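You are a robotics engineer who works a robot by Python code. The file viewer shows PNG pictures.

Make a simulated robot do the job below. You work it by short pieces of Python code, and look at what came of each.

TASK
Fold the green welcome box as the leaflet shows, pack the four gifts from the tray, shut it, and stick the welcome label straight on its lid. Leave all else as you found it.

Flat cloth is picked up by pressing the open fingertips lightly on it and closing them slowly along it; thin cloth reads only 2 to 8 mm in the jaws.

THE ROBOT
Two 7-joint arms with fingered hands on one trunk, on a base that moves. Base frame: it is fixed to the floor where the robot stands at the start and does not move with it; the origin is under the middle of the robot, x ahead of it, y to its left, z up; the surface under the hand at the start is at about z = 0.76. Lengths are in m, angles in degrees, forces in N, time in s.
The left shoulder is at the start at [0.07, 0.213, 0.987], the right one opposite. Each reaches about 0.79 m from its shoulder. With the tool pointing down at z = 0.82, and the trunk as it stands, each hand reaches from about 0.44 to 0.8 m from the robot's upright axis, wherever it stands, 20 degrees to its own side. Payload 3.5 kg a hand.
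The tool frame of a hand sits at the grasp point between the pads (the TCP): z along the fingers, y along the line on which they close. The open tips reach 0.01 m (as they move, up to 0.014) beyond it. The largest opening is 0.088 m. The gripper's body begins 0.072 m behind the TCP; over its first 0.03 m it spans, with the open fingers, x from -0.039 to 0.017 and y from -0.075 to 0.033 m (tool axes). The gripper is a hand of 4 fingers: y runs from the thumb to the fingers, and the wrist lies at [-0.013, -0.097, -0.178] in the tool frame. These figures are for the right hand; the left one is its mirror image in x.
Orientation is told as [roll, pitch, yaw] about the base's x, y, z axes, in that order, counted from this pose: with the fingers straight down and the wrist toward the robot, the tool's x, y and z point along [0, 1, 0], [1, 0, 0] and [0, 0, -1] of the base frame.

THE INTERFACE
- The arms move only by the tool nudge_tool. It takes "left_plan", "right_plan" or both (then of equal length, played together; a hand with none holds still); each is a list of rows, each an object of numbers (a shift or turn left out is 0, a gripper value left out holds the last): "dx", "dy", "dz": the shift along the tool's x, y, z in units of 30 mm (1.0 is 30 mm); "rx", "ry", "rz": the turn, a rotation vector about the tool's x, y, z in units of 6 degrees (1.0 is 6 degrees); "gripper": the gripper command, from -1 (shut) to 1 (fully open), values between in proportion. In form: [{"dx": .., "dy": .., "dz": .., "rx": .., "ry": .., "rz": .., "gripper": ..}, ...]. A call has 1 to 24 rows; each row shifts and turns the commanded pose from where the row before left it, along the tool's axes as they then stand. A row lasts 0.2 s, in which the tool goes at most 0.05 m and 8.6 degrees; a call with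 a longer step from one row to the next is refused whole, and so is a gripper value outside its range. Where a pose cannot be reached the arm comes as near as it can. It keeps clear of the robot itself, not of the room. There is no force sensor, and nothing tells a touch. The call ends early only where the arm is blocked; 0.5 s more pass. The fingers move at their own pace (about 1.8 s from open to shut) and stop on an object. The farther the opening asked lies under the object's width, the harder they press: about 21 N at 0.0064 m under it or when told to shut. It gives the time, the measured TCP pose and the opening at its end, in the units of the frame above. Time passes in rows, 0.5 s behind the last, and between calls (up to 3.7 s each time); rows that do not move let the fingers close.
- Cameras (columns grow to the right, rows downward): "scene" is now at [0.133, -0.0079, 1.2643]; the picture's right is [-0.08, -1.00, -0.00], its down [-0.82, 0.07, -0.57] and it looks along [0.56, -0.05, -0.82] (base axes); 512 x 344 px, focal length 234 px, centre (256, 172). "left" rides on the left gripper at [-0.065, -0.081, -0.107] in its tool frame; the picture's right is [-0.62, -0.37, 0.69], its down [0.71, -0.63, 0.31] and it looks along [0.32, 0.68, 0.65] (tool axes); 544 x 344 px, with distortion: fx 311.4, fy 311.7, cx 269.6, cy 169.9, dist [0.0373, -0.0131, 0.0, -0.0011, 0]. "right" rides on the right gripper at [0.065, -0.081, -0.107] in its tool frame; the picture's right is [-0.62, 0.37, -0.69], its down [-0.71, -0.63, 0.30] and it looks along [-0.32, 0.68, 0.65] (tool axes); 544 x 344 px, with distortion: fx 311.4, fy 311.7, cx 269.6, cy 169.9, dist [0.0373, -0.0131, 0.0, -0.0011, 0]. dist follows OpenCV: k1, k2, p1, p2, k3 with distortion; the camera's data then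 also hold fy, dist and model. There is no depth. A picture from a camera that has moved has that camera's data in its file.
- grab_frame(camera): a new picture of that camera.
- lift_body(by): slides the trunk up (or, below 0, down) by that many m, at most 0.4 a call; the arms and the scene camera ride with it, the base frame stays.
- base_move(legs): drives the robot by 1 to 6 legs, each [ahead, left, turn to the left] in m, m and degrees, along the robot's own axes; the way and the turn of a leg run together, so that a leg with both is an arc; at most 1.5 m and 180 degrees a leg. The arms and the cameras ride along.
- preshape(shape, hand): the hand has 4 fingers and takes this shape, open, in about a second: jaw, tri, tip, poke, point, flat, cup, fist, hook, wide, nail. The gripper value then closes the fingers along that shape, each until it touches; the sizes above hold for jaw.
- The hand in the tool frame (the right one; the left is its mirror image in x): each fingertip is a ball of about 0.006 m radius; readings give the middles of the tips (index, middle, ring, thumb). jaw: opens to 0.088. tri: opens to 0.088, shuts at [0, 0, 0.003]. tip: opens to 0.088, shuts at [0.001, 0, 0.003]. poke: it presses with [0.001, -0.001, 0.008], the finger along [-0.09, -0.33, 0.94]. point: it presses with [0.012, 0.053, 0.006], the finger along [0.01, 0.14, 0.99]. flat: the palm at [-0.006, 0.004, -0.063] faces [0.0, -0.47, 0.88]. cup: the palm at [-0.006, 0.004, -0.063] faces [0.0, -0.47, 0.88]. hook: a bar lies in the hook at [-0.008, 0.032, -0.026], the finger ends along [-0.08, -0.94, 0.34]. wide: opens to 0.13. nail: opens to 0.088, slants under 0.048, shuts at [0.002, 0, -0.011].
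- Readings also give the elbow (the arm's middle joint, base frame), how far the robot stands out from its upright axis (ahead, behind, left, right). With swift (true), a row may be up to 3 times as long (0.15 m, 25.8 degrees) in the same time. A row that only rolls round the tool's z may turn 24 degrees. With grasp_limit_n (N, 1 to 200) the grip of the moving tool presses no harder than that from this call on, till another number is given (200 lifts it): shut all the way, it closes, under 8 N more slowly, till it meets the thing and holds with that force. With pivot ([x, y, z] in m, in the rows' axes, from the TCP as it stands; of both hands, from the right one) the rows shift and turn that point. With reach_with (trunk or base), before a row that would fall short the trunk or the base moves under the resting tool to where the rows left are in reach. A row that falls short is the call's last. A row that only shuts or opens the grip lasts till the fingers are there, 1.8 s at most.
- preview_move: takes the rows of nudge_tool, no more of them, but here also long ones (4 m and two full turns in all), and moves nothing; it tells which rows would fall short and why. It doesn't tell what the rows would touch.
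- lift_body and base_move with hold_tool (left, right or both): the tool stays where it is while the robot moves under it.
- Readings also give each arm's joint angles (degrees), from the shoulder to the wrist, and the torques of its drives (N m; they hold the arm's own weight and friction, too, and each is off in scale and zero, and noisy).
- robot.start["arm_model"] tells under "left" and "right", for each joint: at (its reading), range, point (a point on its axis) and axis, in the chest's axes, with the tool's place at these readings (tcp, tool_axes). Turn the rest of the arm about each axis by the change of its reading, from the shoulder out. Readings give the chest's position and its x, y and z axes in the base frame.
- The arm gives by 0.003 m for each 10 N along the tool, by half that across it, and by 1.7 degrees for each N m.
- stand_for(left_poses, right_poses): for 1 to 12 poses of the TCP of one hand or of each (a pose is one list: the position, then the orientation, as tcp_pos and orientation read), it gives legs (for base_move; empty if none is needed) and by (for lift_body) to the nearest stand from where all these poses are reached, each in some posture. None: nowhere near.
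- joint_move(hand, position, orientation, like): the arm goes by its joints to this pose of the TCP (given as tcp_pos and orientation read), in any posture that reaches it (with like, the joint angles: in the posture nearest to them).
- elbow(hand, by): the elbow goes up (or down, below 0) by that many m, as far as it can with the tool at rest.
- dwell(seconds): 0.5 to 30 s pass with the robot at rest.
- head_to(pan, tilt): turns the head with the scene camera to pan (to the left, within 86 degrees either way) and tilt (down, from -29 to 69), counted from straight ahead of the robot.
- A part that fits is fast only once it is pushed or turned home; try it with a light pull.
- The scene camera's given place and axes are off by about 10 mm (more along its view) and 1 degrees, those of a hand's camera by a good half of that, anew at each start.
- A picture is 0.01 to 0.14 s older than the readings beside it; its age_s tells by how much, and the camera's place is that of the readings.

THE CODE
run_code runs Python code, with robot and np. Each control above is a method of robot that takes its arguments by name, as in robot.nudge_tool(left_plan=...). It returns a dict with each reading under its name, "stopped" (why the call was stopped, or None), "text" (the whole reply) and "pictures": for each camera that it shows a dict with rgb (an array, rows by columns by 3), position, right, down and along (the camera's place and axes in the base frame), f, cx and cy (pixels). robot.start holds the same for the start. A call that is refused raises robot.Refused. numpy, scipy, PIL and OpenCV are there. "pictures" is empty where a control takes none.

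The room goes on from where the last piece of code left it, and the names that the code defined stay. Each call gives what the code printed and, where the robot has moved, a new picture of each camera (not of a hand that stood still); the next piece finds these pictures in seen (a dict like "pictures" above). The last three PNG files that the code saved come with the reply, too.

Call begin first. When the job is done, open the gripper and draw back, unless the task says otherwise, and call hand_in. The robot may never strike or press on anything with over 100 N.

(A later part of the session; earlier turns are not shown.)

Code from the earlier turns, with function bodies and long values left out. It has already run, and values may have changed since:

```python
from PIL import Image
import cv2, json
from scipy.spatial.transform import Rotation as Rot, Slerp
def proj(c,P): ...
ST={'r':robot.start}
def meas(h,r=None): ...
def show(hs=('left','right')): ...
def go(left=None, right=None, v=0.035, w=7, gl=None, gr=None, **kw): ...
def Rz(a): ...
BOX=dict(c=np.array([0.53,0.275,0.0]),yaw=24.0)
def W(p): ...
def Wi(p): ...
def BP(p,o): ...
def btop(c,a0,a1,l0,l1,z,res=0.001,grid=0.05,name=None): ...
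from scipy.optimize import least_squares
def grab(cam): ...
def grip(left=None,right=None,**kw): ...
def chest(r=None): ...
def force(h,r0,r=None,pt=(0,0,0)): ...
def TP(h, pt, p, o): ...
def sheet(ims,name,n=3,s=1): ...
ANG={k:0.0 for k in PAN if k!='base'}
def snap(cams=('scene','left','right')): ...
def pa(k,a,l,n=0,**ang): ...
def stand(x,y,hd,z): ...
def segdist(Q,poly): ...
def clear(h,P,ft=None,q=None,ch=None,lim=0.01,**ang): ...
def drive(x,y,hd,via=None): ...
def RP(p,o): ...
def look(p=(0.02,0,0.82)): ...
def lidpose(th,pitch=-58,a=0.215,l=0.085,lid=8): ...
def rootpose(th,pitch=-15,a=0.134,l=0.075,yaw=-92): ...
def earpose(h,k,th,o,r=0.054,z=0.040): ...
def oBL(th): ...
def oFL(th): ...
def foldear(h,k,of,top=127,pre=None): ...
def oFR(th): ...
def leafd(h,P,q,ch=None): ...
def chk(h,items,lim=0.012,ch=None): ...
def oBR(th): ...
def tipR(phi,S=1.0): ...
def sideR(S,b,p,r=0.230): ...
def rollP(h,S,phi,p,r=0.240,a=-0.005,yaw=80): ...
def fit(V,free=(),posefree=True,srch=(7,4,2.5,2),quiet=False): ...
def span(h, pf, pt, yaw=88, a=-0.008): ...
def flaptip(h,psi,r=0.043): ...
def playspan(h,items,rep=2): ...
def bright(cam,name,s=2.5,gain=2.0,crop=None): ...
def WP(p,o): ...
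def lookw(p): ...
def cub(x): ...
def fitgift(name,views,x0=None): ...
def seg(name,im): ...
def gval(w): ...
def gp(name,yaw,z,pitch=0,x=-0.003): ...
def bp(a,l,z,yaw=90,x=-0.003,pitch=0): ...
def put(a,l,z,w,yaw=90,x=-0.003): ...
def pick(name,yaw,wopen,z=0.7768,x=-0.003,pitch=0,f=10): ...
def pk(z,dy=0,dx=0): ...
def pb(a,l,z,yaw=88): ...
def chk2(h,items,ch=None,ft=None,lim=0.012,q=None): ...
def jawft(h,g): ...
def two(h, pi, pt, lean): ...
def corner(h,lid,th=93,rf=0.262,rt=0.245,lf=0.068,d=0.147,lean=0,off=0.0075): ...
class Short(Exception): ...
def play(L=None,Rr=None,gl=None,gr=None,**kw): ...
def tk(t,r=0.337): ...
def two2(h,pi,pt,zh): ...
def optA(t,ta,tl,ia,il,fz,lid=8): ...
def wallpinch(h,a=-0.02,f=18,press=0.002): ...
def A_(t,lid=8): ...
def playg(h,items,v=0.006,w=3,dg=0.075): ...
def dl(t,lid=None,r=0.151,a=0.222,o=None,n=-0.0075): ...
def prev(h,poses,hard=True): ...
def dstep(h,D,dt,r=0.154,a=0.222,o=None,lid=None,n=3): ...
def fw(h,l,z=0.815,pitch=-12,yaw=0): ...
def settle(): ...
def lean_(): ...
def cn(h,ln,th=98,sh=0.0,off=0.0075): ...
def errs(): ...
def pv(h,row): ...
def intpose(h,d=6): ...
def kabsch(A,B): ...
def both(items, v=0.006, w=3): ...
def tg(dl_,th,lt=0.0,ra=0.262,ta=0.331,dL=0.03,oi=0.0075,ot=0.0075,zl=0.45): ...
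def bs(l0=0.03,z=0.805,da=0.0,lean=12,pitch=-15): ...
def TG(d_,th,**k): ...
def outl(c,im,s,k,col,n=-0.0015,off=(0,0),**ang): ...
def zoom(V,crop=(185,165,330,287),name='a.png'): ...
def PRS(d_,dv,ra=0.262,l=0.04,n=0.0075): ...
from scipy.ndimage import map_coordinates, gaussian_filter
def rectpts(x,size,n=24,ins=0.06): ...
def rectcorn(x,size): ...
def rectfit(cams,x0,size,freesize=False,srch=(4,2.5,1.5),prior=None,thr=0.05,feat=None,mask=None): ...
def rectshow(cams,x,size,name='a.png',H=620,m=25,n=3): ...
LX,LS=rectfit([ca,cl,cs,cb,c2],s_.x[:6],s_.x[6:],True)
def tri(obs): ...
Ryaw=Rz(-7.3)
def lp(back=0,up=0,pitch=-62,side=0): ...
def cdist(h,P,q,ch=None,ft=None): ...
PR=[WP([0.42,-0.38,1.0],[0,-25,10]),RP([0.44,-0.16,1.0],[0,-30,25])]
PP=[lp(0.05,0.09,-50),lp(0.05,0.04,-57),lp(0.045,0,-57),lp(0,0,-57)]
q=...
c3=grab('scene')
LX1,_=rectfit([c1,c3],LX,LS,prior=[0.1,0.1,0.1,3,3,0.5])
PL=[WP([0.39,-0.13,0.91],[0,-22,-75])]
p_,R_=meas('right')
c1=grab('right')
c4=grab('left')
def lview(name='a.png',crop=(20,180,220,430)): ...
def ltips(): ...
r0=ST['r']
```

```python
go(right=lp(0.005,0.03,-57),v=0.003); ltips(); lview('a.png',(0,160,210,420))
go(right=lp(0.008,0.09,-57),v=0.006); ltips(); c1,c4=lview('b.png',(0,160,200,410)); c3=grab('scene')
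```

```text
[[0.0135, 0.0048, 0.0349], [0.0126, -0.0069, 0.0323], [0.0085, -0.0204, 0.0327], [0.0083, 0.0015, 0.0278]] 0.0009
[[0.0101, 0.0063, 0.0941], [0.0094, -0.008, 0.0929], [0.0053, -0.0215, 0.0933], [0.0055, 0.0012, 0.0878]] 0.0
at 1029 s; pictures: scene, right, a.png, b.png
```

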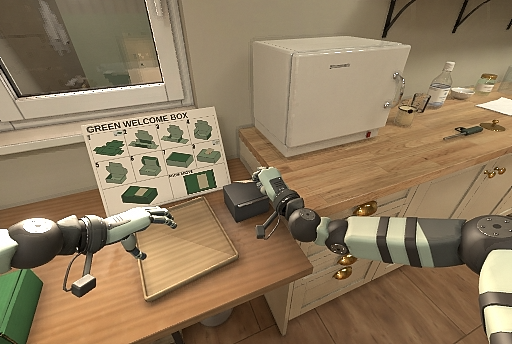

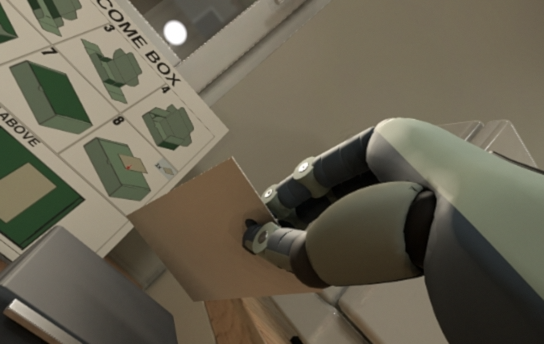

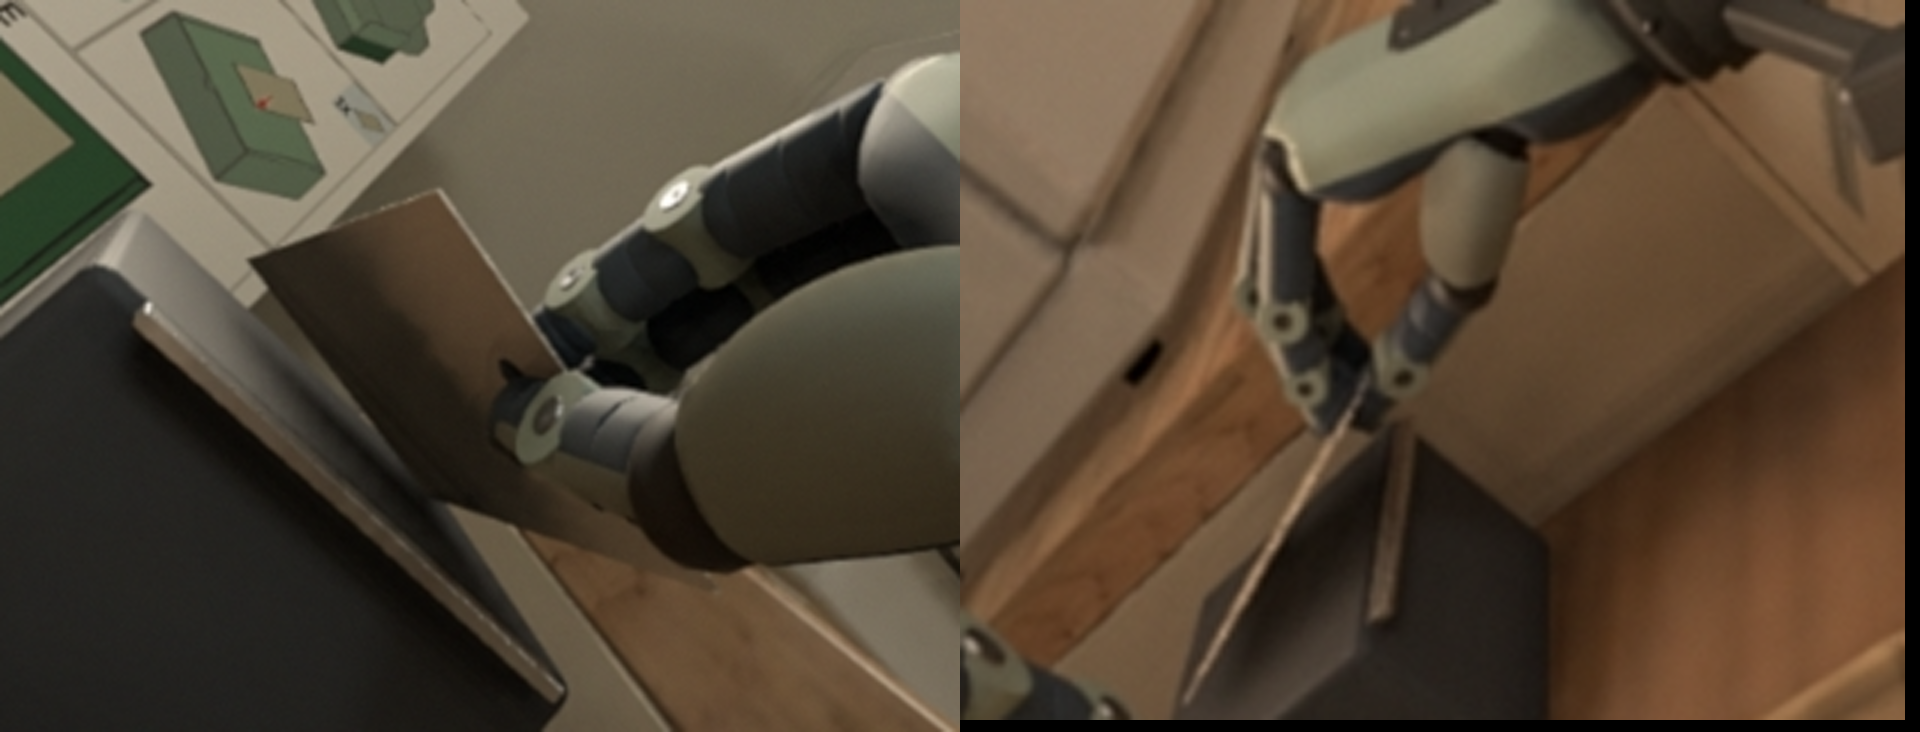

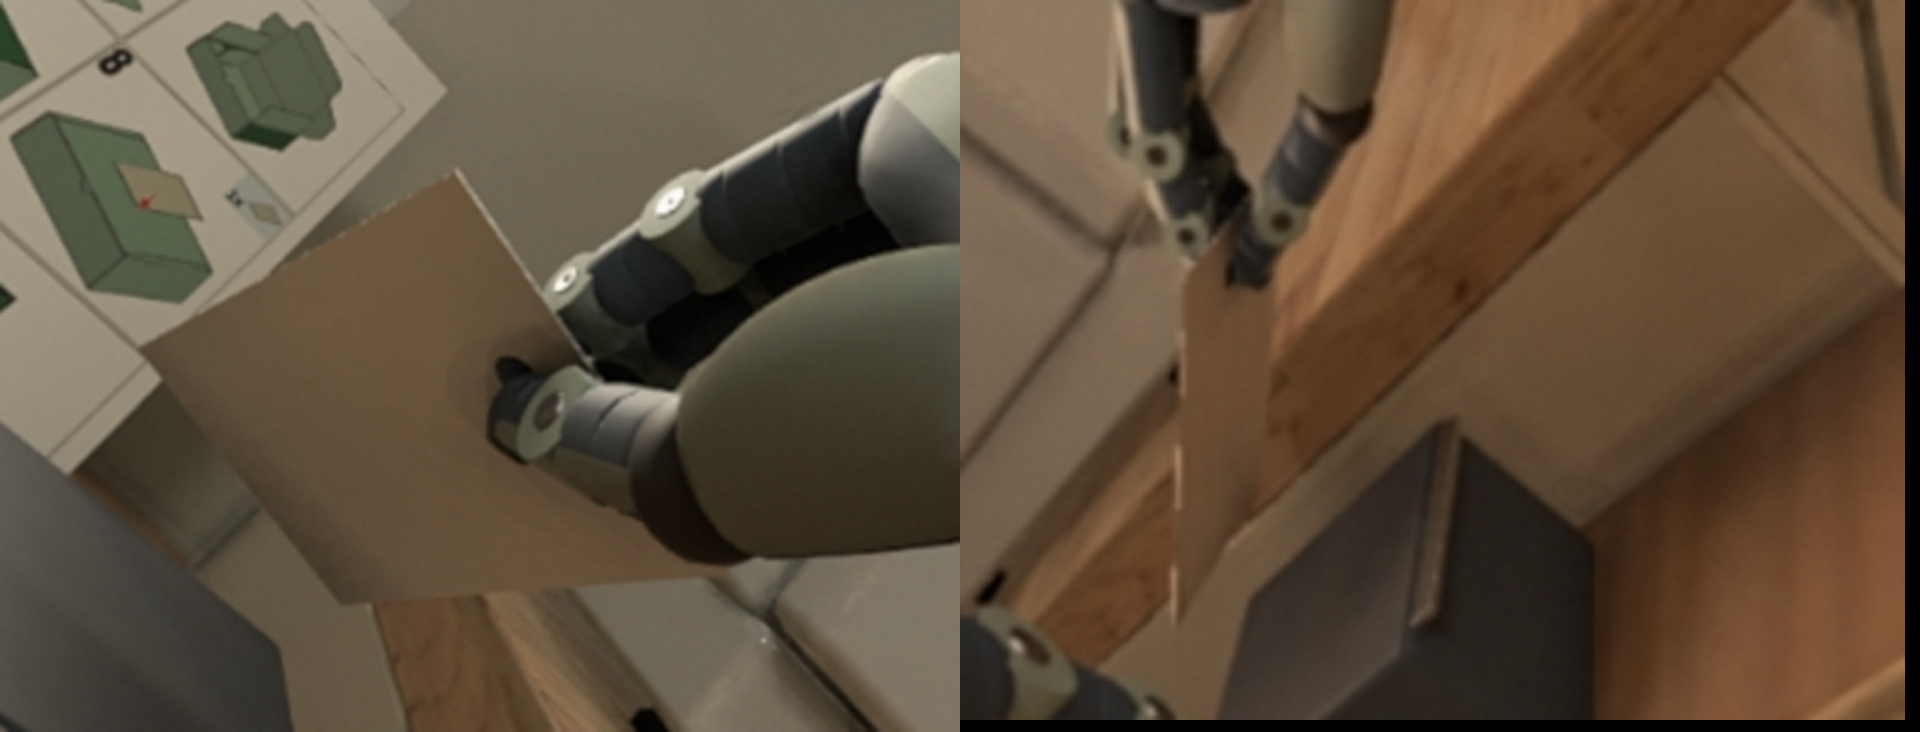

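```python
def rectfit2(cams,x0,size,srch=(3,2,1.5),prior=(0.02,)*6,thr=8,mask=None,quiet=False,wts=None):
    x=np.array(x0,float); sc=np.r_[1e-3,1e-3,1e-3,1,1,1]; xs=x.copy(); wts=wts or [1]*len(cams)
    for sr in srch:
        obs=[]
        for ic,c in enumerate(cams):
            G=gaussian_filter(c['rgb'].astype(float),(0.6,0.6,0))
            P_,N_=rectpts(x,size); u=proj(c,P_); T_=np.cross(N_,Rot.from_euler('xyz',x[3:6],degrees=True).as_matrix()[:,2])
            t_=proj(c,P_+T_*0.001)-u; t_/=np.linalg.norm(t_,axis=1)[:,None]; n_=np.c_[-t_[:,1],t_[:,0]]
            d_=np.arange(-sr,sr+.01,0.1); S_=u[:,None]+d_[None,:,None]*n_[:,None]
            f_=lambda o:np.stack([map_coordinates(G[...,k],[(S_+o*n_[:,None])[...,1],(S_+o*n_[:,None])[...,0]],order=1,mode='nearest') for k in range(3)],-1)
            g_=np.linalg.norm(f_(-0.7)-f_(0.7),axis=-1); j=(g_*np.exp(-d_**2/(2*sr**2))).argmax(1); gm=g_[np.arange(len(j)),j]
            ok=(gm>thr)&(j>0)&(j<len(d_)-1)&(u[:,0]>3)&(u[:,1]>3)&(u[:,0]<G.shape[1]-4)&(u[:,1]<G.shape[0]-4)
            if mask: ok&=mask(ic,c,P_,u)
            obs.append((c,np.where(ok)[0],(u+n_*d_[j][:,None])[ok],n_[ok],wts[ic]))
        def res(y):
            z=x+y*sc; P_,_=rectpts(z,size)
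            return np.concatenate([((proj(c,P_[i])-uu)*nn).sum(1)*w_ for c,i,uu,nn,w_ in obs if len(i)]+[(z-xs)/sc*np.array(prior)])
        s=least_squares(res,np.zeros(6),loss='cauchy',f_scale=max(0.4,sr/4)); x=x+s.x*sc
    if not quiet: print('rect',x[:3].round(4),x[3:6].round(2),'n',[len(o[1]) for o in obs],'med %.2f'%np.median(np.abs(s.fun)))
    return x
obsc=[(c1,0,(232,156.4)),(c1,1,(127,214.7)),(c1,2,(193.4,301.4)),(c4,1,(247.2,137.8)),(c4,2,(267.4,111.8)),(c4,0,(250,59.2))]
s_=least_squares(lambda z:np.concatenate([proj(c,rectcorn(z,LS)[i])[0]-uv for c,i,uv in obsc]),[0.46,-0.42,0.90,10,35,-7],x_scale=[1e-3]*3+[1]*3); print(s_.x.round(4),s_.fun.round(1))
def hmask(ic,c,P_,u): return ~((u[:,0]>262)&(u[:,1]>190)&(u[:,1]<288)) if c is c1 else np.ones(len(u),bool)
XH=rectfit2([c1,c4],s_.x,LS,mask=hmask); XH1=rectfit2([c1],s_.x,LS,mask=hmask)
def x2P(x): return np.array(x[:3]),Rot.from_euler('xyz',x[3:6],degrees=True).as_matrix()
def P2x(P): return np.r_[P[0],Rot.from_matrix(P[1]).as_euler('xyz',degrees=True)]
def inhand(x):
    p_,R_=meas('right'); pl,Rl=x2P(x); return (pl-p_)@R_,R_.T@Rl
for x_ in (XH,XH1):
    H=inhand(x_); print('in tool',H[0].round(4),H[1].round(3).tolist(),'tips in label',((np.array(ST['r']['right_fingertips'])-H[0])@H[1]).round(4).tolist())
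rectshow([c1,c4,c3],XH,LS)
```

```text
[ 0.4612 -0.4167  0.9028 11.2605 33.6138 -7.6141] [-0.5  0.7 -0.6  0.2 -1.3  0.3 -1.3  0.1 -1.5 -3.6 -1.4 -1.1]
rect [ 0.46   -0.4162  0.9029] [10.28 33.63 -7.75] n [70, 84] med 0.29
rect [ 0.4595 -0.416   0.903 ] [ 9.97 33.58 -7.77] n [70] med 0.09
in tool [-0.0016 -0.0013  0.0444] [[-0.006, 0.983, -0.185], [-0.011, 0.185, 0.983], [1.0, 0.008, 0.01]] tips in label [[-0.0418, 0.0075, 0.0033], [-0.0417, -0.0068, 0.0045], [-0.0452, -0.0205, 0.0051], [-0.0422, 0.001, -0.0035]]
in tool [-0.0015 -0.0015  0.0439] [[-0.006, 0.984, -0.179], [-0.01, 0.179, 0.984], [1.0, 0.008, 0.009]] tips in label [[-0.0413, 0.0074, 0.0036], [-0.0412, -0.0069, 0.0048], [-0.0447, -0.0206, 0.0053], [-0.0417, 0.001, -0.0032]]
at 1029 s; pictures: a.png
```

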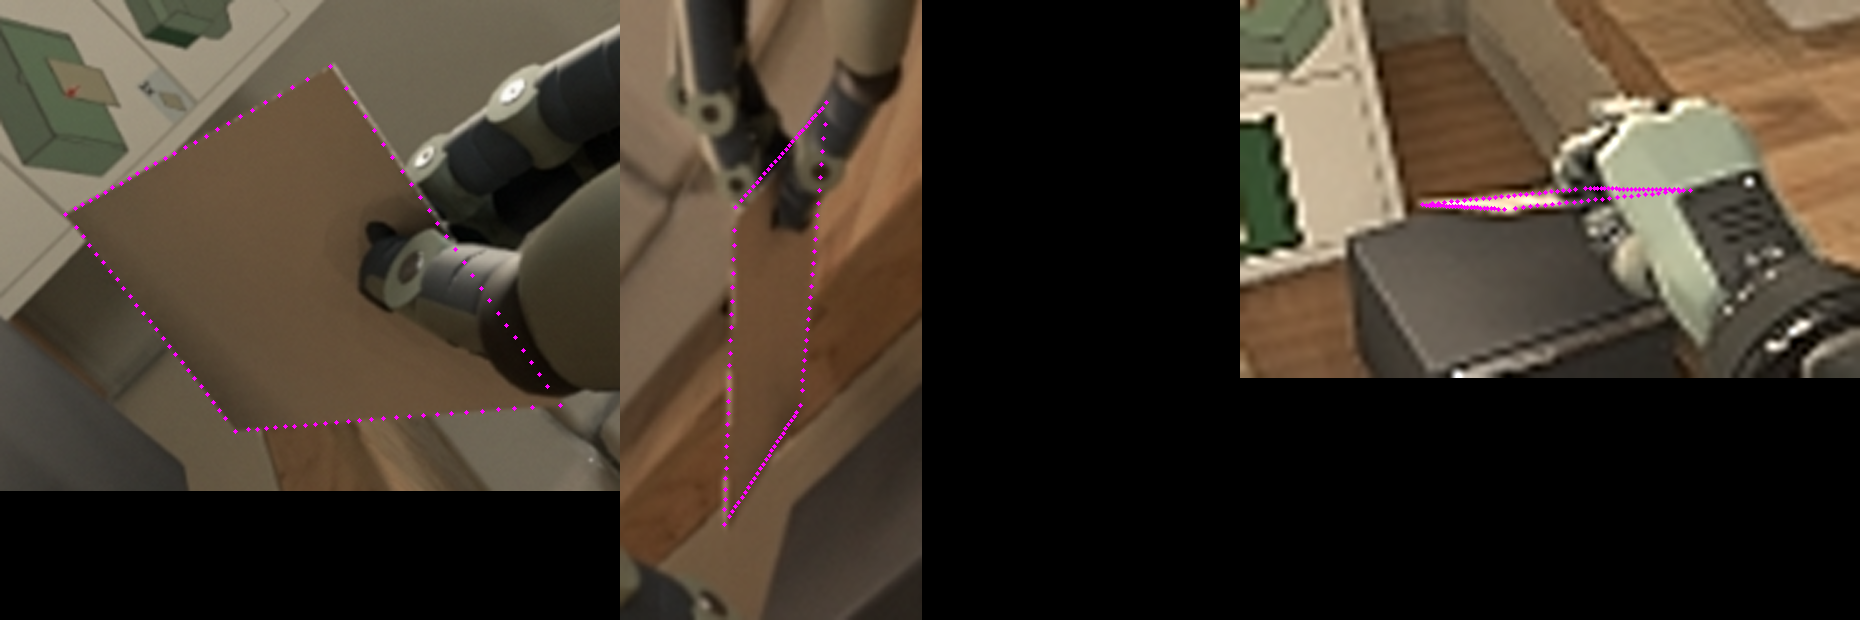

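```python
HL=inhand(XH1); HL=((HL[0]+inhand(XH)[0])/2,HL[1])
LT=-0.020
def lidframe():
    # label's final frame (x to the back, z up) in the box frame, on the lid's outer face
    pb_=pa('lid',0.1428,0,-0.0015); pf_=pa('lid',0.288,0,-0.0015); ex_=(pb_-pf_)/np.linalg.norm(pb_-pf_)
    c_=pf_+ex_*(0-pf_[0])/ex_[0]+[0,LT,0]; return c_,np.c_[ex_,[0,1,0],np.cross(ex_,[0,1,0])]
def laypose(tilt,htilt=None,up=0,da=0,dl_=0,dyaw=0):
    # far edge on the lid, label raised by tilt; hand as if the label stood at htilt
    c_,Rl=lidframe(); far=c_+Rl@[LS[0]/2,0,0.0005]+[da,dl_,up]; htilt=tilt if htilt is None else htilt
    Ry=lambda t_:Rz(dyaw)@Rl@Rot.from_euler('y',t_,degrees=True).as_matrix()
    pin_l=(np.array([-0.002,0,0.003])-HL[0])@HL[1]
    pinp=far+Ry(tilt)@(pin_l-[LS[0]/2,0,0]); Rh=Ry(htilt)@HL[1].T
    return TP('right',[-0.002,0,0.003],pinp,Rh)
def pinpose(a=0.037,z=0.86,g=-0.1,l=None,yaw=-90,roll=0): 
    return TP('left',[-0.003,0,0.003],[a,LT if l is None else l,z],[roll,0,yaw])
print(lidframe(),Wi(laypose(12,32)[0]))
for (sa,sl,hd,cz) in ((-0.58,0.1,-10,1.01),(-0.56,0.2,-20,1.01),(-0.58,0.15,-8,1.01),(-0.54,0.26,-25,1.01),(-0.60,0.2,-15,1.01)):
    p=W([sa,sl,0]); st=(p[0],p[1],BOX['yaw']+hd); ch=stand(*st,cz); print((sa,sl,hd),np.round(st,3))
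    q=[90,40,50,100,-40,30,-90]
    for P in (laypose(32,up=0.04),laypose(12,32),laypose(12,32,da=-0.04)): q=chk2('right',[(P,{})],ch,jawft('right',-1),q=q,lim=0.03)
    chk2('left',[(pinpose(z=0.843),{})],ch,jawft('left',-0.1),q=[110,40,50,100,20,-40,-90])
```

```text
(array([ 0.    , -0.02  ,  0.8279]), array([[ 0.9987,  0.    , -0.0512],
       [-0.    ,  1.    ,  0.    ],
       [ 0.0512,  0.    ,  0.9987]])) [-0.0427 -0.0186  0.849 ]
(-0.58, 0.1, -10) [ -0.062   0.45  -18.287]
r {} [  86.   28.   59.  118.  -79.   58. -152.] 0.0 {}
r {} [  71.   27.   61.  113.  -84.   46. -159.] 0.0 {'F': ('t1', -1), 'lid': ('t1', 7), 'tuck': ('t1', 7)}
r {} [  59.   31.   71.  123.  -84.   39. -172.] 2.4 {'F': ('t2', 4), 'lid': ('t2', 14), 'tuck': ('t2', 14)}
l {} [107.   0.  45.  41.  15. -56. -83.] 0.0 {'B': ('r2', 11), 'lid': ('m2', 6)}
(-0.56, 0.2, -20) [ -0.028   0.546 -28.287]
r {} [  95.   36.   53.  117.  -56.   46. -123.] 0.0 {}
r {} [  83.   33.   50.  112.  -69.   39. -134.] 0.0 {'F': ('t1', -1), 'lid': ('t1', 7), 'tuck': ('t1', 7)}
r {} [  80.   36.   49.  121.  -77.   37. -145.] 0.0 {'F': ('t2', 4), 'lid': ('t2', 14), 'tuck': ('t2', 14)}
l {} [109.   3.  48.  47.  20. -47. -79.] 0.0 {'B': ('r2', 11), 'lid': ('m2', 6)}
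(-0.58, 0.15, -8) [ -0.055   0.5   -16.287]
r {} [  89.   41.   56.  123.  -71.   52. -143.] 0.0 {}
r {} [  77.   37.   53.  117.  -83.   43. -150.] 0.0 {'F': ('t1', -1), 'lid': ('t1', 7), 'tuck': ('t1', 7)}
r {} [  64.   42.   65.  127.  -84.   36. -166.] 0.0 {'F': ('t2', 4), 'lid': ('t2', 14), 'tuck': ('t2', 14)}
l {} [ 96. -16.  36.  11.   0. -68. -67.] 3.5 {'B': ('r2', 11), 'lid': ('m2', 6)}
(-0.54, 0.26, -25) [  0.001   0.603 -33.287]
r {} [  98.   41.   52.  116.  -49.   37. -115.] 0.0 {}
r {} [  86.   38.   49.  110.  -61.   31. -124.] 0.0 {'F': ('t1', -1), 'lid': ('t1', 7), 'tuck': ('t1', 7)}
r {} [  84.   43.   47.  119.  -67.   29. -133.] 0.0 {'F': ('t2', 4), 'lid': ('t2', 14), 'tuck': ('t2', 14)}
l {} [109.   2.  49.  47.  22. -43. -76.] 0.0 {'B': ('r2', 11), 'lid': ('m2', 6)}
(-0.6, 0.2, -15) [ -0.068   0.552 -23.287]
r {} [  97.   39.   52.  112.  -52.   46. -117.] 0.0 {}
r {} [  85.   35.   49.  107.  -66.   41. -127.] 0.0 {'F': ('t1', -1), 'lid': ('t1', 7), 'tuck': ('t1', 7)}
r {} [  83.   38.   48.  116.  -75.   39. -139.] 0.0 {'F': ('t2', 4), 'lid': ('t2', 14), 'tuck': ('t2', 14)}
l {} [ 96. -13.  34.  11.   0. -63. -65.] 10.6 {'B': ('r2', 11), 'lid': ('m2', 6)}
at 1029 s; pictures: none, as the robot has not moved
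```

```python
def pinpose(a=0.040,z=0.86,l=None,o=(0,-28,-70)): 
    return TP('left',[0,-0.006,0.003],[a,LT if l is None else l,z],list(o))
p=W([-0.55,0.26,0]); STL=(p[0],p[1],BOX['yaw']-25); ch=stand(*STL,1.01); q=[90,40,50,100,-40,30,-90]
for P in (laypose(36,up=0.04),laypose(14,36),laypose(14,36,da=-0.04)): q=chk2('right',[(P,{})],ch,jawft('right',-1),q=q,lim=0.03)
chk2('left',[(pinpose(z=0.841),{})],ch,jawft('left',-1),q=[110,40,50,100,20,-40,-90])
PR=[lp(0.03,0.13,-55),RP([0.53,-0.16,1.0],[0,-52,20])]; PL=[RP([0.45,0.16,0.97],[0,-20,-48]),RP([0.42,0.27,0.99],[0,-20,-45])]
prev('right',PR); prev('left',PL); go(right=PR,left=PL,v=0.015); print(meas('right')[0])
drive(STL[0],STL[1],STL[2],via=[(-0.14,0.35,-26)]); look((0,0,0.83)); settle(); show()
V=snap(); fit(V,['lid','B','F'])
```

```text
r {} [ 103.   40.   53.  114.  -37.   38. -104.] 0.0 {}
r {} [  91.   38.   49.  111.  -53.   34. -117.] 0.0 {'F': ('t1', 5), 'lid': ('t2', 12), 'tuck': ('t1', 12)}
r {} [  89.   43.   47.  119.  -59.   34. -126.] 0.0 {'F': ('t2', 7), 'lid': ('t2', 17), 'tuck': ('t2', 17)}
l {} [101.  25.  64.  81.   8.   3. -73.] 0.0 {'lid': ('t2', 4)}
[ 0.2749 -0.3963  0.9991]
[-0.0177, 0.6061, -33.0]
left p [0.4844 0.6018 0.9911] o [0.0, -20.1, -78.1] gap 0.0683 err [0. 0. 0.] rerr [0. 0. 0.] q [154.3, 88.6, 61.5, 123.3, 58.5, -24.0, -81.2]
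right p [0.3439 0.1789 1.0008] o [-0.1, -52.0, -13.0] gap 0.0 err [0. 0. 0.] rerr [0. 0. 0.] q [120.6, 71.0, 60.2, 135.2, -0.3, 41.7, -80.8]
moved a,l mm [0.9 0.8] dyaw -0.4 box [0.4984 0.2684] -8.7 {'lid': 91.3, 'B': 90.6, 'F': 85.4} n 902 med 0.12
at 1040 s; pictures: scene, right, left
```

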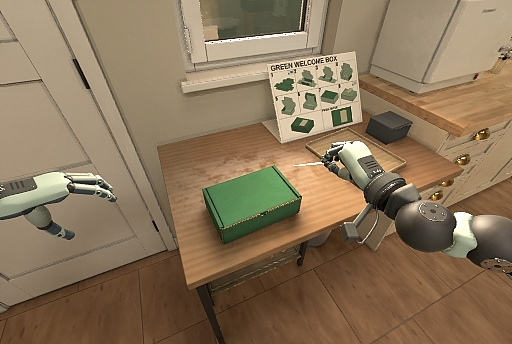

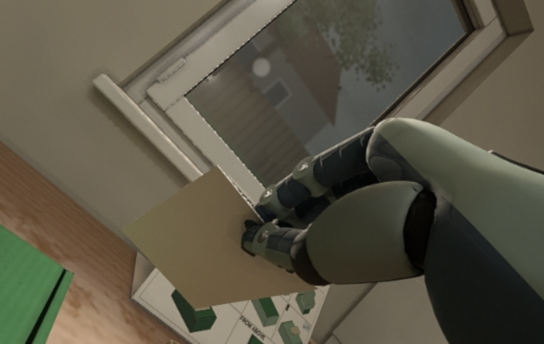

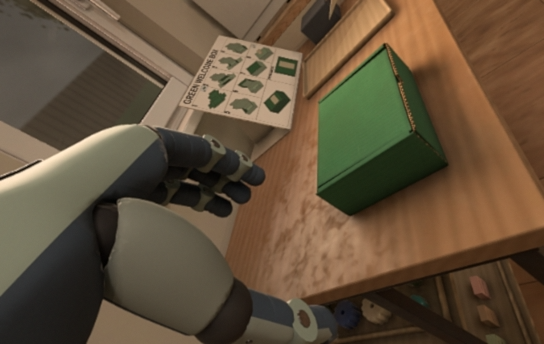

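```python
c1=V[2][1]
def hand2x(H):
    p_,R_=meas('right'); return P2x((p_+R_@H[0],R_@H[1]))
def hmask2(ic,c,P_,u): return ~((u[:,0]>256)&(u[:,1]>200)&(u[:,1]<290)) if ic==0 else np.ones(len(u),bool)
x0=hand2x(HL)
s_=least_squares(lambda z:np.r_[np.concatenate([proj(c1,rectcorn(z,LS)[i])[0]-uv for i,uv in ((0,(216,164)),(1,(122,229)),(2,(198,311)))]),(z-x0)/([1e-3]*3+[1]*3)*0.1],x0,x_scale=[1e-3]*3+[1]*3)
x1=rectfit2([c1],s_.x,LS,mask=hmask2); HL=inhand(x1)
def hinfo(H): return 'in tool %s rot %s tips %s'%(H[0].round(4),Rot.from_matrix(np.array([[0,1,0],[0,0,1],[1,0,0.]]).T@H[1]).as_euler('xyz',degrees=True).round(1),((np.array(ST['r']['right_fingertips'])-H[0])@H[1]).round(4).tolist())
print(hinfo(HL))
PR=[laypose(34,up=0.10,da=-0.01,dl_=-0.05),laypose(34,up=0.04)]; PL=[BP([0.0,0.19,0.93],[0,-20,-75])]
prev('right',PR); prev('left',PL); go(left=PL,v=0.025); go(right=PR,v=0.012,w=4)
V=snap(); fit(V,['lid','B','F']); cams=[V[2][1],V[1][1],V[0][1]]
x1=rectfit2(cams[:1],hand2x(HL),LS,mask=hmask2,srch=(7,4,2,1.5)); HL=inhand(x1); print(hinfo(HL)); rectshow(cams,x1,LS)
print(np.array([Wi(p_) for p_ in rectcorn(x1,LS)]).round(4))
```

```text
rect [0.3732 0.1703 0.9672] [  4.54  39.06 -18.11] n [57] med 0.10
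in tool [-0.0017 -0.0077  0.0446] rot [ 7.7  1.2 -3.9] tips [[-0.043, 0.0053, 0.0094], [-0.0418, -0.0083, 0.0112], [-0.0436, -0.0233, 0.0102], [-0.0433, -0.0005, 0.0029]]
moved a,l mm [ 2.3 -1.7] dyaw 1.3 box [0.5004 0.2664] -7.4 {'lid': 89.8, 'B': 93.1, 'F': 85.3} n 720 med 0.17
rect [0.5115 0.2452 0.903 ] [ 0.59 32.68 -7.81] n [78] med 0.10
in tool [-0.0039 -0.002   0.0487] rot [ 7.5  1.7 -2.9] tips [[-0.0471, 0.0072, 0.0029], [-0.0461, -0.0065, 0.0047], [-0.0481, -0.0215, 0.0037], [-0.0474, 0.0013, -0.0036]]
[[-0.0337  0.0188  0.934 ]
 [ 0.0621  0.0182  0.8725]
 [ 0.0612 -0.0581  0.8719]
 [-0.0347 -0.0575  0.9334]]
at 1046 s; pictures: scene, right, left, a.png
```

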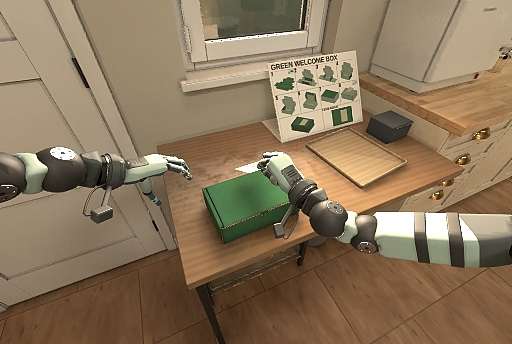

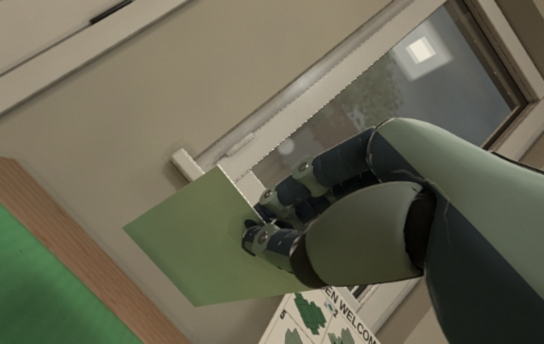

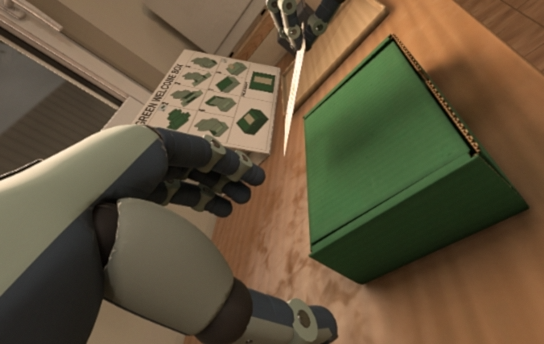

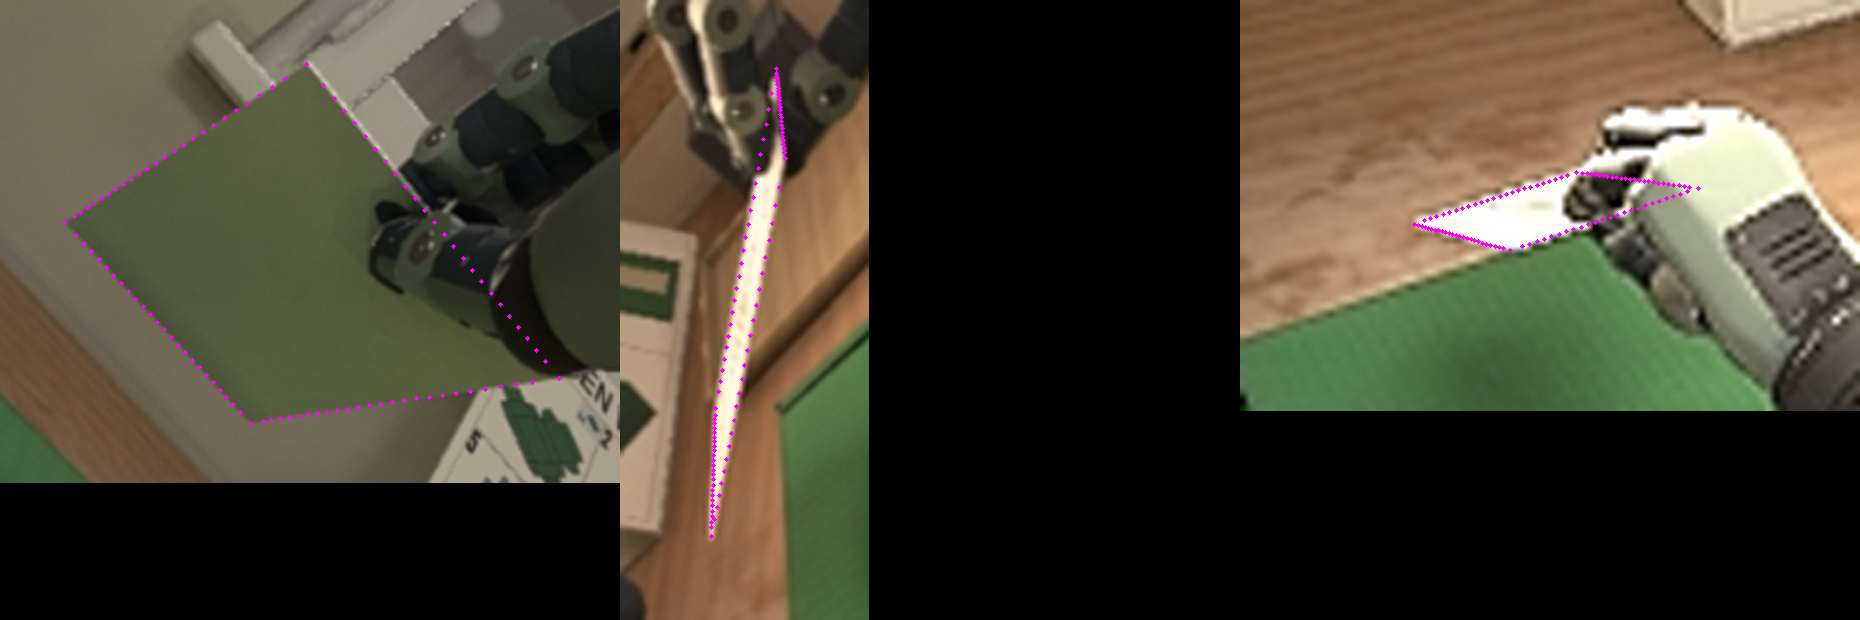

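```python
cS,cLf=V[0][1],V[1][1]
for cams_,nm in (([V[0]],'scene'),([V[1]],'left'),([V[0],V[1]],'both')):
    BOX.update(c=np.array([0.4982,0.268,0]),yaw=-8.4); ANG.update(lid=92.5,B=90,F=86); print(nm,end=' '); fit(cams_,[],srch=(3,2,1.5))
def btv(c,z=0.832,res=0.0003):
    im=btop(c,-0.10,0.10,-0.14,0.14,z,res=res,grid=0); im=np.clip((im/255.)**0.7*255,0,255).astype(np.uint8)
    f=lambda a_,l_:(int(round((0.14-l_)/res)),int(round((0.10-a_)/res)))
    for l_ in (-0.1175,-0.1055,0.1055,0.1175):
        for a_ in np.arange(-0.075,0.076,0.005): cv2.circle(im,f(a_,l_),1,(255,0,255),-1)
    for a_ in (-0.079,0.0745):
        for l_ in np.arange(-0.115,0.116,0.005): cv2.circle(im,f(a_,l_),1,(255,0,255),-1)
    for q_ in rectpts(np.array([0,LT,0,0,0,0]),LS,ins=0)[0]: cv2.circle(im,f(q_[0],q_[1]),1,(255,0,0),-1)
    return im
sheet([btv(cS),btv(cLf)],'a.png',2)
```

```text
scene moved a,l mm [-1.3 -1.1] dyaw -0.8 box [0.4968 0.2671] -9.2 {} n 279 med 0.01
left moved a,l mm [-0.5 -0. ] dyaw -0.3 box [0.4977 0.268 ] -8.7 {} n 402 med 0.14
both moved a,l mm [-0.8 -0.3] dyaw -0.3 box [0.4974 0.2678] -8.7 {} n 649 med 0.11
at 1046 s; pictures: a.png
```

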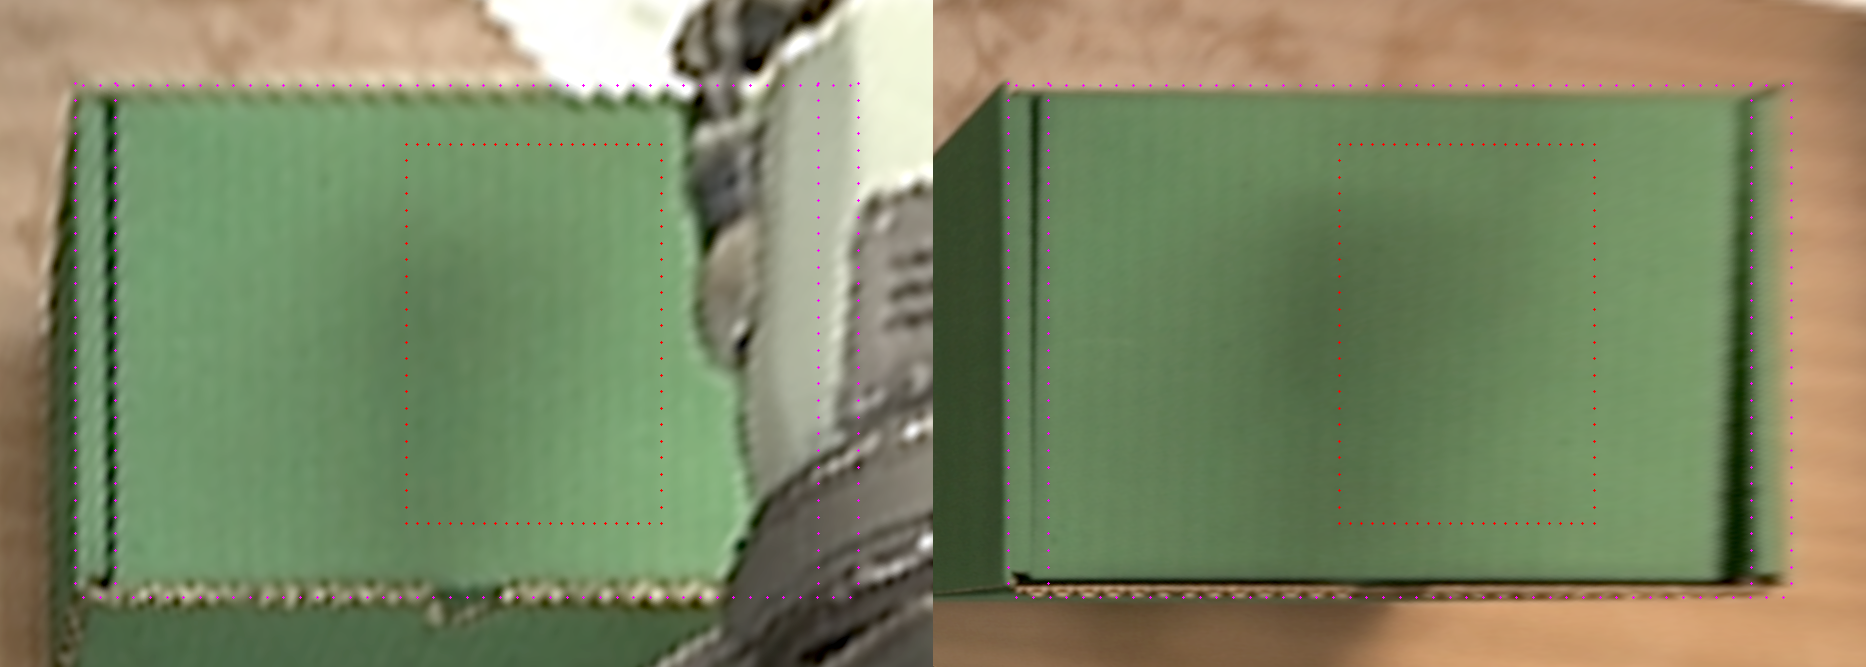

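```python
ANG.update(lid=91.5,B=91.2,F=86); BOX.update(c=np.array([0.4974,0.2680,0]),yaw=-8.7)
def mlab(show_=True,srch=(5,3,2,1.5),x0=None):
    global HL
    cams=[grab('right'),grab('left'),grab('scene')]
    x1=rectfit2(cams[:1],hand2x(HL) if x0 is None else x0,LS,mask=hmask2,srch=srch); HL=inhand(x1); print(hinfo(HL))
    if show_: rectshow(cams,x1,LS)
    Cn=np.array([Wi(p_) for p_ in rectcorn(x1,LS)]); print(Cn.round(4).tolist(),'yaw %.2f'%np.degrees(np.arctan2(-(Cn[1,0]-Cn[2,0]),Cn[1,1]-Cn[2,1]))); return cams,x1
P=laypose(34,up=0.005,da=-0.0015); prev('right',[P])
go(right=P,left=BP([0.02,0.15,0.90],[0,-24,-72]),v=0.008,w=3,gl=0.6)
cams,x1=mlab(); print(lidframe()[0])
```

```text
rect [0.5026 0.2474 0.8644] [-0.03 31.38 -8.67] n [77] med 0.09
in tool [-0.0056 -0.0013  0.0515] rot [ 7.5  1.6 -2.9] tips [[-0.0499, 0.0086, 0.002], [-0.0489, -0.0051, 0.0037], [-0.0509, -0.0201, 0.0027], [-0.0502, 0.0027, -0.0045]]
[[-0.0404, 0.0186, 0.8941], [0.0568, 0.0186, 0.8348], [0.0569, -0.0577, 0.8348], [-0.0403, -0.0577, 0.8941]] yaw 0.05
[ 0.     -0.02    0.8284]
at 1047 s; pictures: scene, right, left, a.png
```

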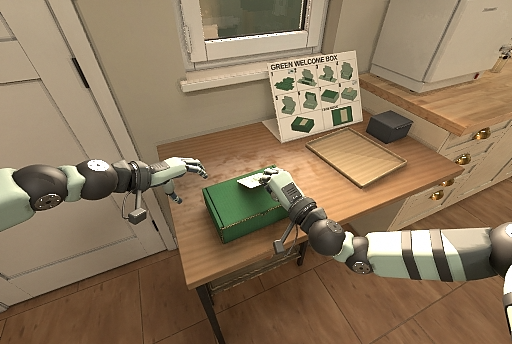

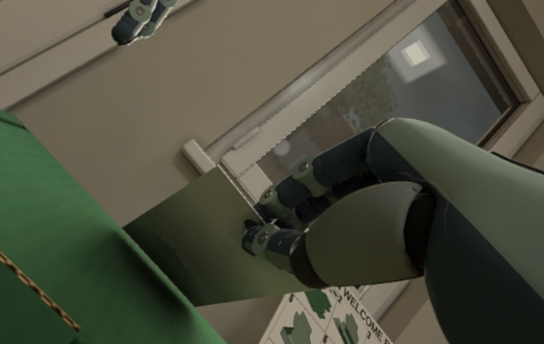

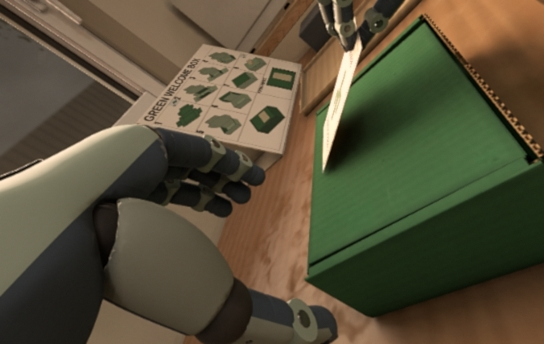

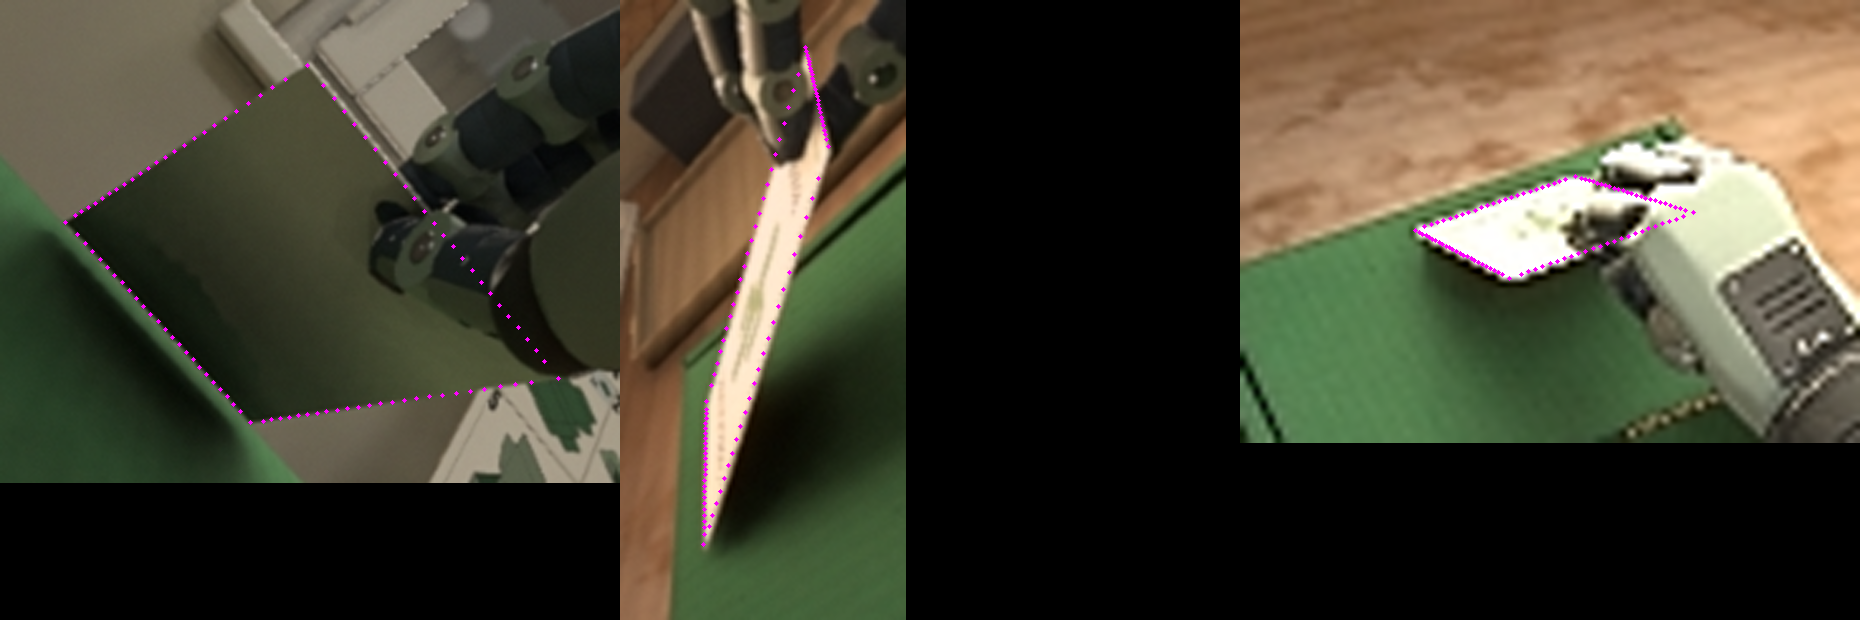

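```python
def m3(ic,c,P_,u):
    ok=hmask2(ic,c,P_,u)
    if ic>0: ok=np.arange(len(u))<72; ok&=np.array([Wi(p_)[0] for p_ in P_])>-0.015
    return ok
for cs_ in ([0,1],[0,2],[0,1,2]):
    x2=rectfit2([cams[i] for i in cs_],x1,LS,mask=m3,srch=(2.5,2,1.5)); print(hinfo(inhand(x2))); print(np.array([Wi(p_) for p_ in rectcorn(x2,LS)]).round(4).tolist())
im=cams[1]['rgb']; Image.fromarray(cv2.resize(im[20:200,280:400],None,fx=6,fy=6,interpolation=cv2.INTER_CUBIC)).save('a.png')
print(proj(cams[1],rectcorn(x2,LS)).round(1)); print(((proj(cams[1],rectcorn(x2,LS))-[280,20]+.5)*6).round())
```

```text
rect [0.5018 0.2477 0.8645] [-0.31 31.26 -8.68] n [77, 60] med 0.11
in tool [-0.0054 -0.0017  0.0508] rot [ 7.3  1.5 -3. ] tips [[-0.0492, 0.0084, 0.0025], [-0.0482, -0.0052, 0.0042], [-0.0502, -0.0202, 0.0031], [-0.0495, 0.0026, -0.004]]
[[-0.0414, 0.0187, 0.8938], [0.056, 0.0188, 0.8347], [0.0562, -0.0575, 0.8351], [-0.0411, -0.0576, 0.8942]]
rect [0.5024 0.2475 0.8645] [-0.12 31.36 -8.65] n [77, 59] med 0.10
in tool [-0.0056 -0.0014  0.0513] rot [ 7.4  1.6 -2.9] tips [[-0.0497, 0.0086, 0.0021], [-0.0487, -0.0051, 0.0038], [-0.0508, -0.0201, 0.0028], [-0.0501, 0.0027, -0.0044]]
[[-0.0406, 0.0186, 0.894], [0.0566, 0.0187, 0.8347], [0.0568, -0.0576, 0.8349], [-0.0405, -0.0577, 0.8942]]
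rect [0.5019 0.2477 0.8644] [-0.31 31.25 -8.68] n [77, 60, 59] med 0.12
in tool [-0.0054 -0.0016  0.0509] rot [ 7.2  1.5 -3. ] tips [[-0.0492, 0.0084, 0.0025], [-0.0482, -0.0052, 0.0042], [-0.0503, -0.0202, 0.0031], [-0.0496, 0.0026, -0.004]]
[[-0.0413, 0.0187, 0.8938], [0.0561, 0.0188, 0.8347], [0.0563, -0.0575, 0.8351], [-0.041, -0.0576, 0.8942]]
[[362.4  45. ]
 [322.5 170.4]
 [322.9 125.5]
 [354.6  13.6]]
[[498. 153.]
 [258. 905.]
 [260. 636.]
 [450. -35.]]
at 1047 s; pictures: a.png
```

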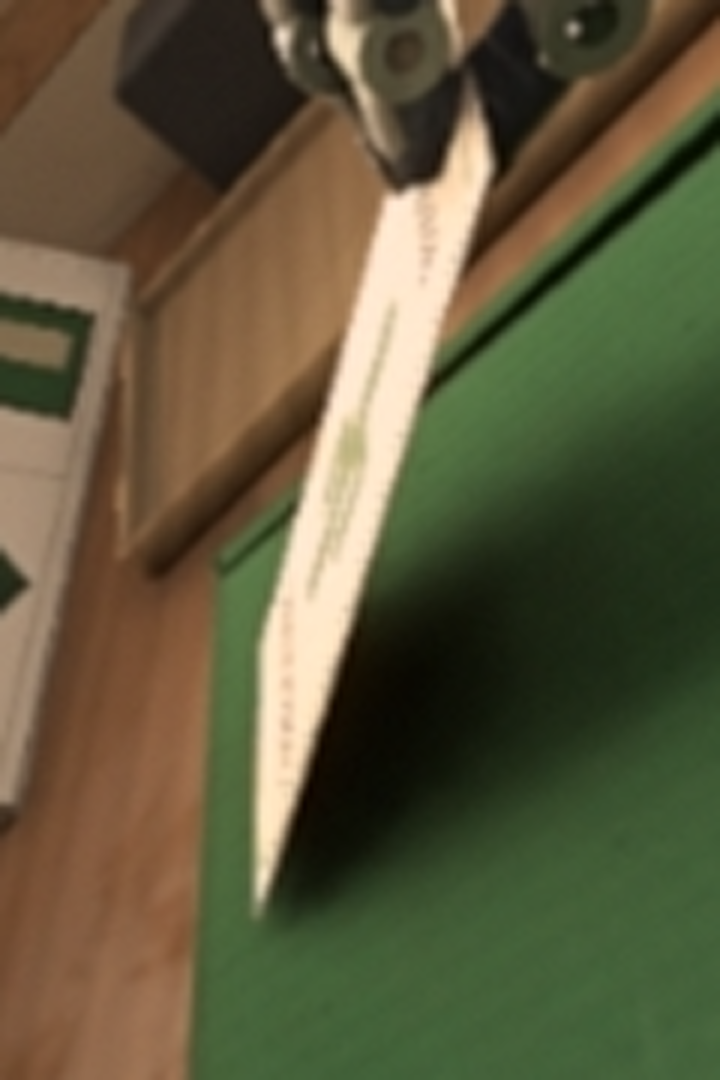

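```python
HL=inhand(x2); q=None
for t_,h_ in ((16,28),(15,30),(14,32),(13,34)): q=chk2('right',[(laypose(t_,h_,da=-0.0015),{})],q=q,lim=0.02)
PP=[laypose(34,up=0.0,da=-0.0015)]+[laypose(t_,h_,up=-0.0003,da=-0.0015) for t_,h_ in ((30,33),(26,32),(22,31),(18,30),(15.5,30))]
prev('right',PP); PL=[pinpose(z=0.875,l=0.03)]; prev('left',PL+[pinpose(z=0.84)])
go(right=PP,v=0.004,w=2)
go(left=PL,v=0.02,gl=-1)
cams=[grab('right'),grab('left'),grab('scene')]
c_,Rl=lidframe(); Rg=Rl@Rot.from_euler('y',15.5,degrees=True).as_matrix(); xg=P2x((W(c_+Rl@[0.057,0,0]+[-0.0015,0,0]-Rg@[0.057,0,0]),Rz(BOX['yaw'])@Rg))
x2=rectfit2([cams[0],cams[2]],xg,LS,mask=m3,srch=(5,3,2,1.5)); print(hinfo(inhand(x2))); print(np.array([Wi(p_) for p_ in rectcorn(x2,LS)]).round(4).tolist()); rectshow(cams,x2,LS)
```

```text
r {} [  80.   37.   54.  106.  -64.   26. -123.] 0.0 {'F': ('t1', 5), 'lid': ('t1', 13), 'tuck': ('t1', 13)}
r {} [  82.   38.   54.  107.  -62.   28. -122.] 0.0 {'F': ('t1', 5), 'lid': ('t1', 13), 'tuck': ('t1', 13)}
r {} [  83.   39.   53.  108.  -59.   29. -121.] 0.0 {'F': ('t1', 4), 'lid': ('t1', 13), 'tuck': ('t1', 13)}
r {} [  84.   39.   53.  109.  -56.   31. -119.] 0.0 {'F': ('t1', 4), 'lid': ('t1', 13), 'tuck': ('t1', 13)}
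rect [0.495  0.2498 0.8431] [ 0.54 11.43 -7.95] n [54, 55] med 0.10
in tool [-0.0057  0.0107  0.0498] rot [  7.7 -14.6  -4.6] tips [[-0.0486, 0.0077, 0.0039], [-0.0473, -0.006, 0.0053], [-0.0512, -0.0202, 0.0054], [-0.0501, 0.0012, -0.0026]]
[[-0.0559, 0.019, 0.8547], [0.0557, 0.0205, 0.8321], [0.0566, -0.0558, 0.8314], [-0.055, -0.0573, 0.854]]
at 1053 s; pictures: scene, right, left, a.png
```

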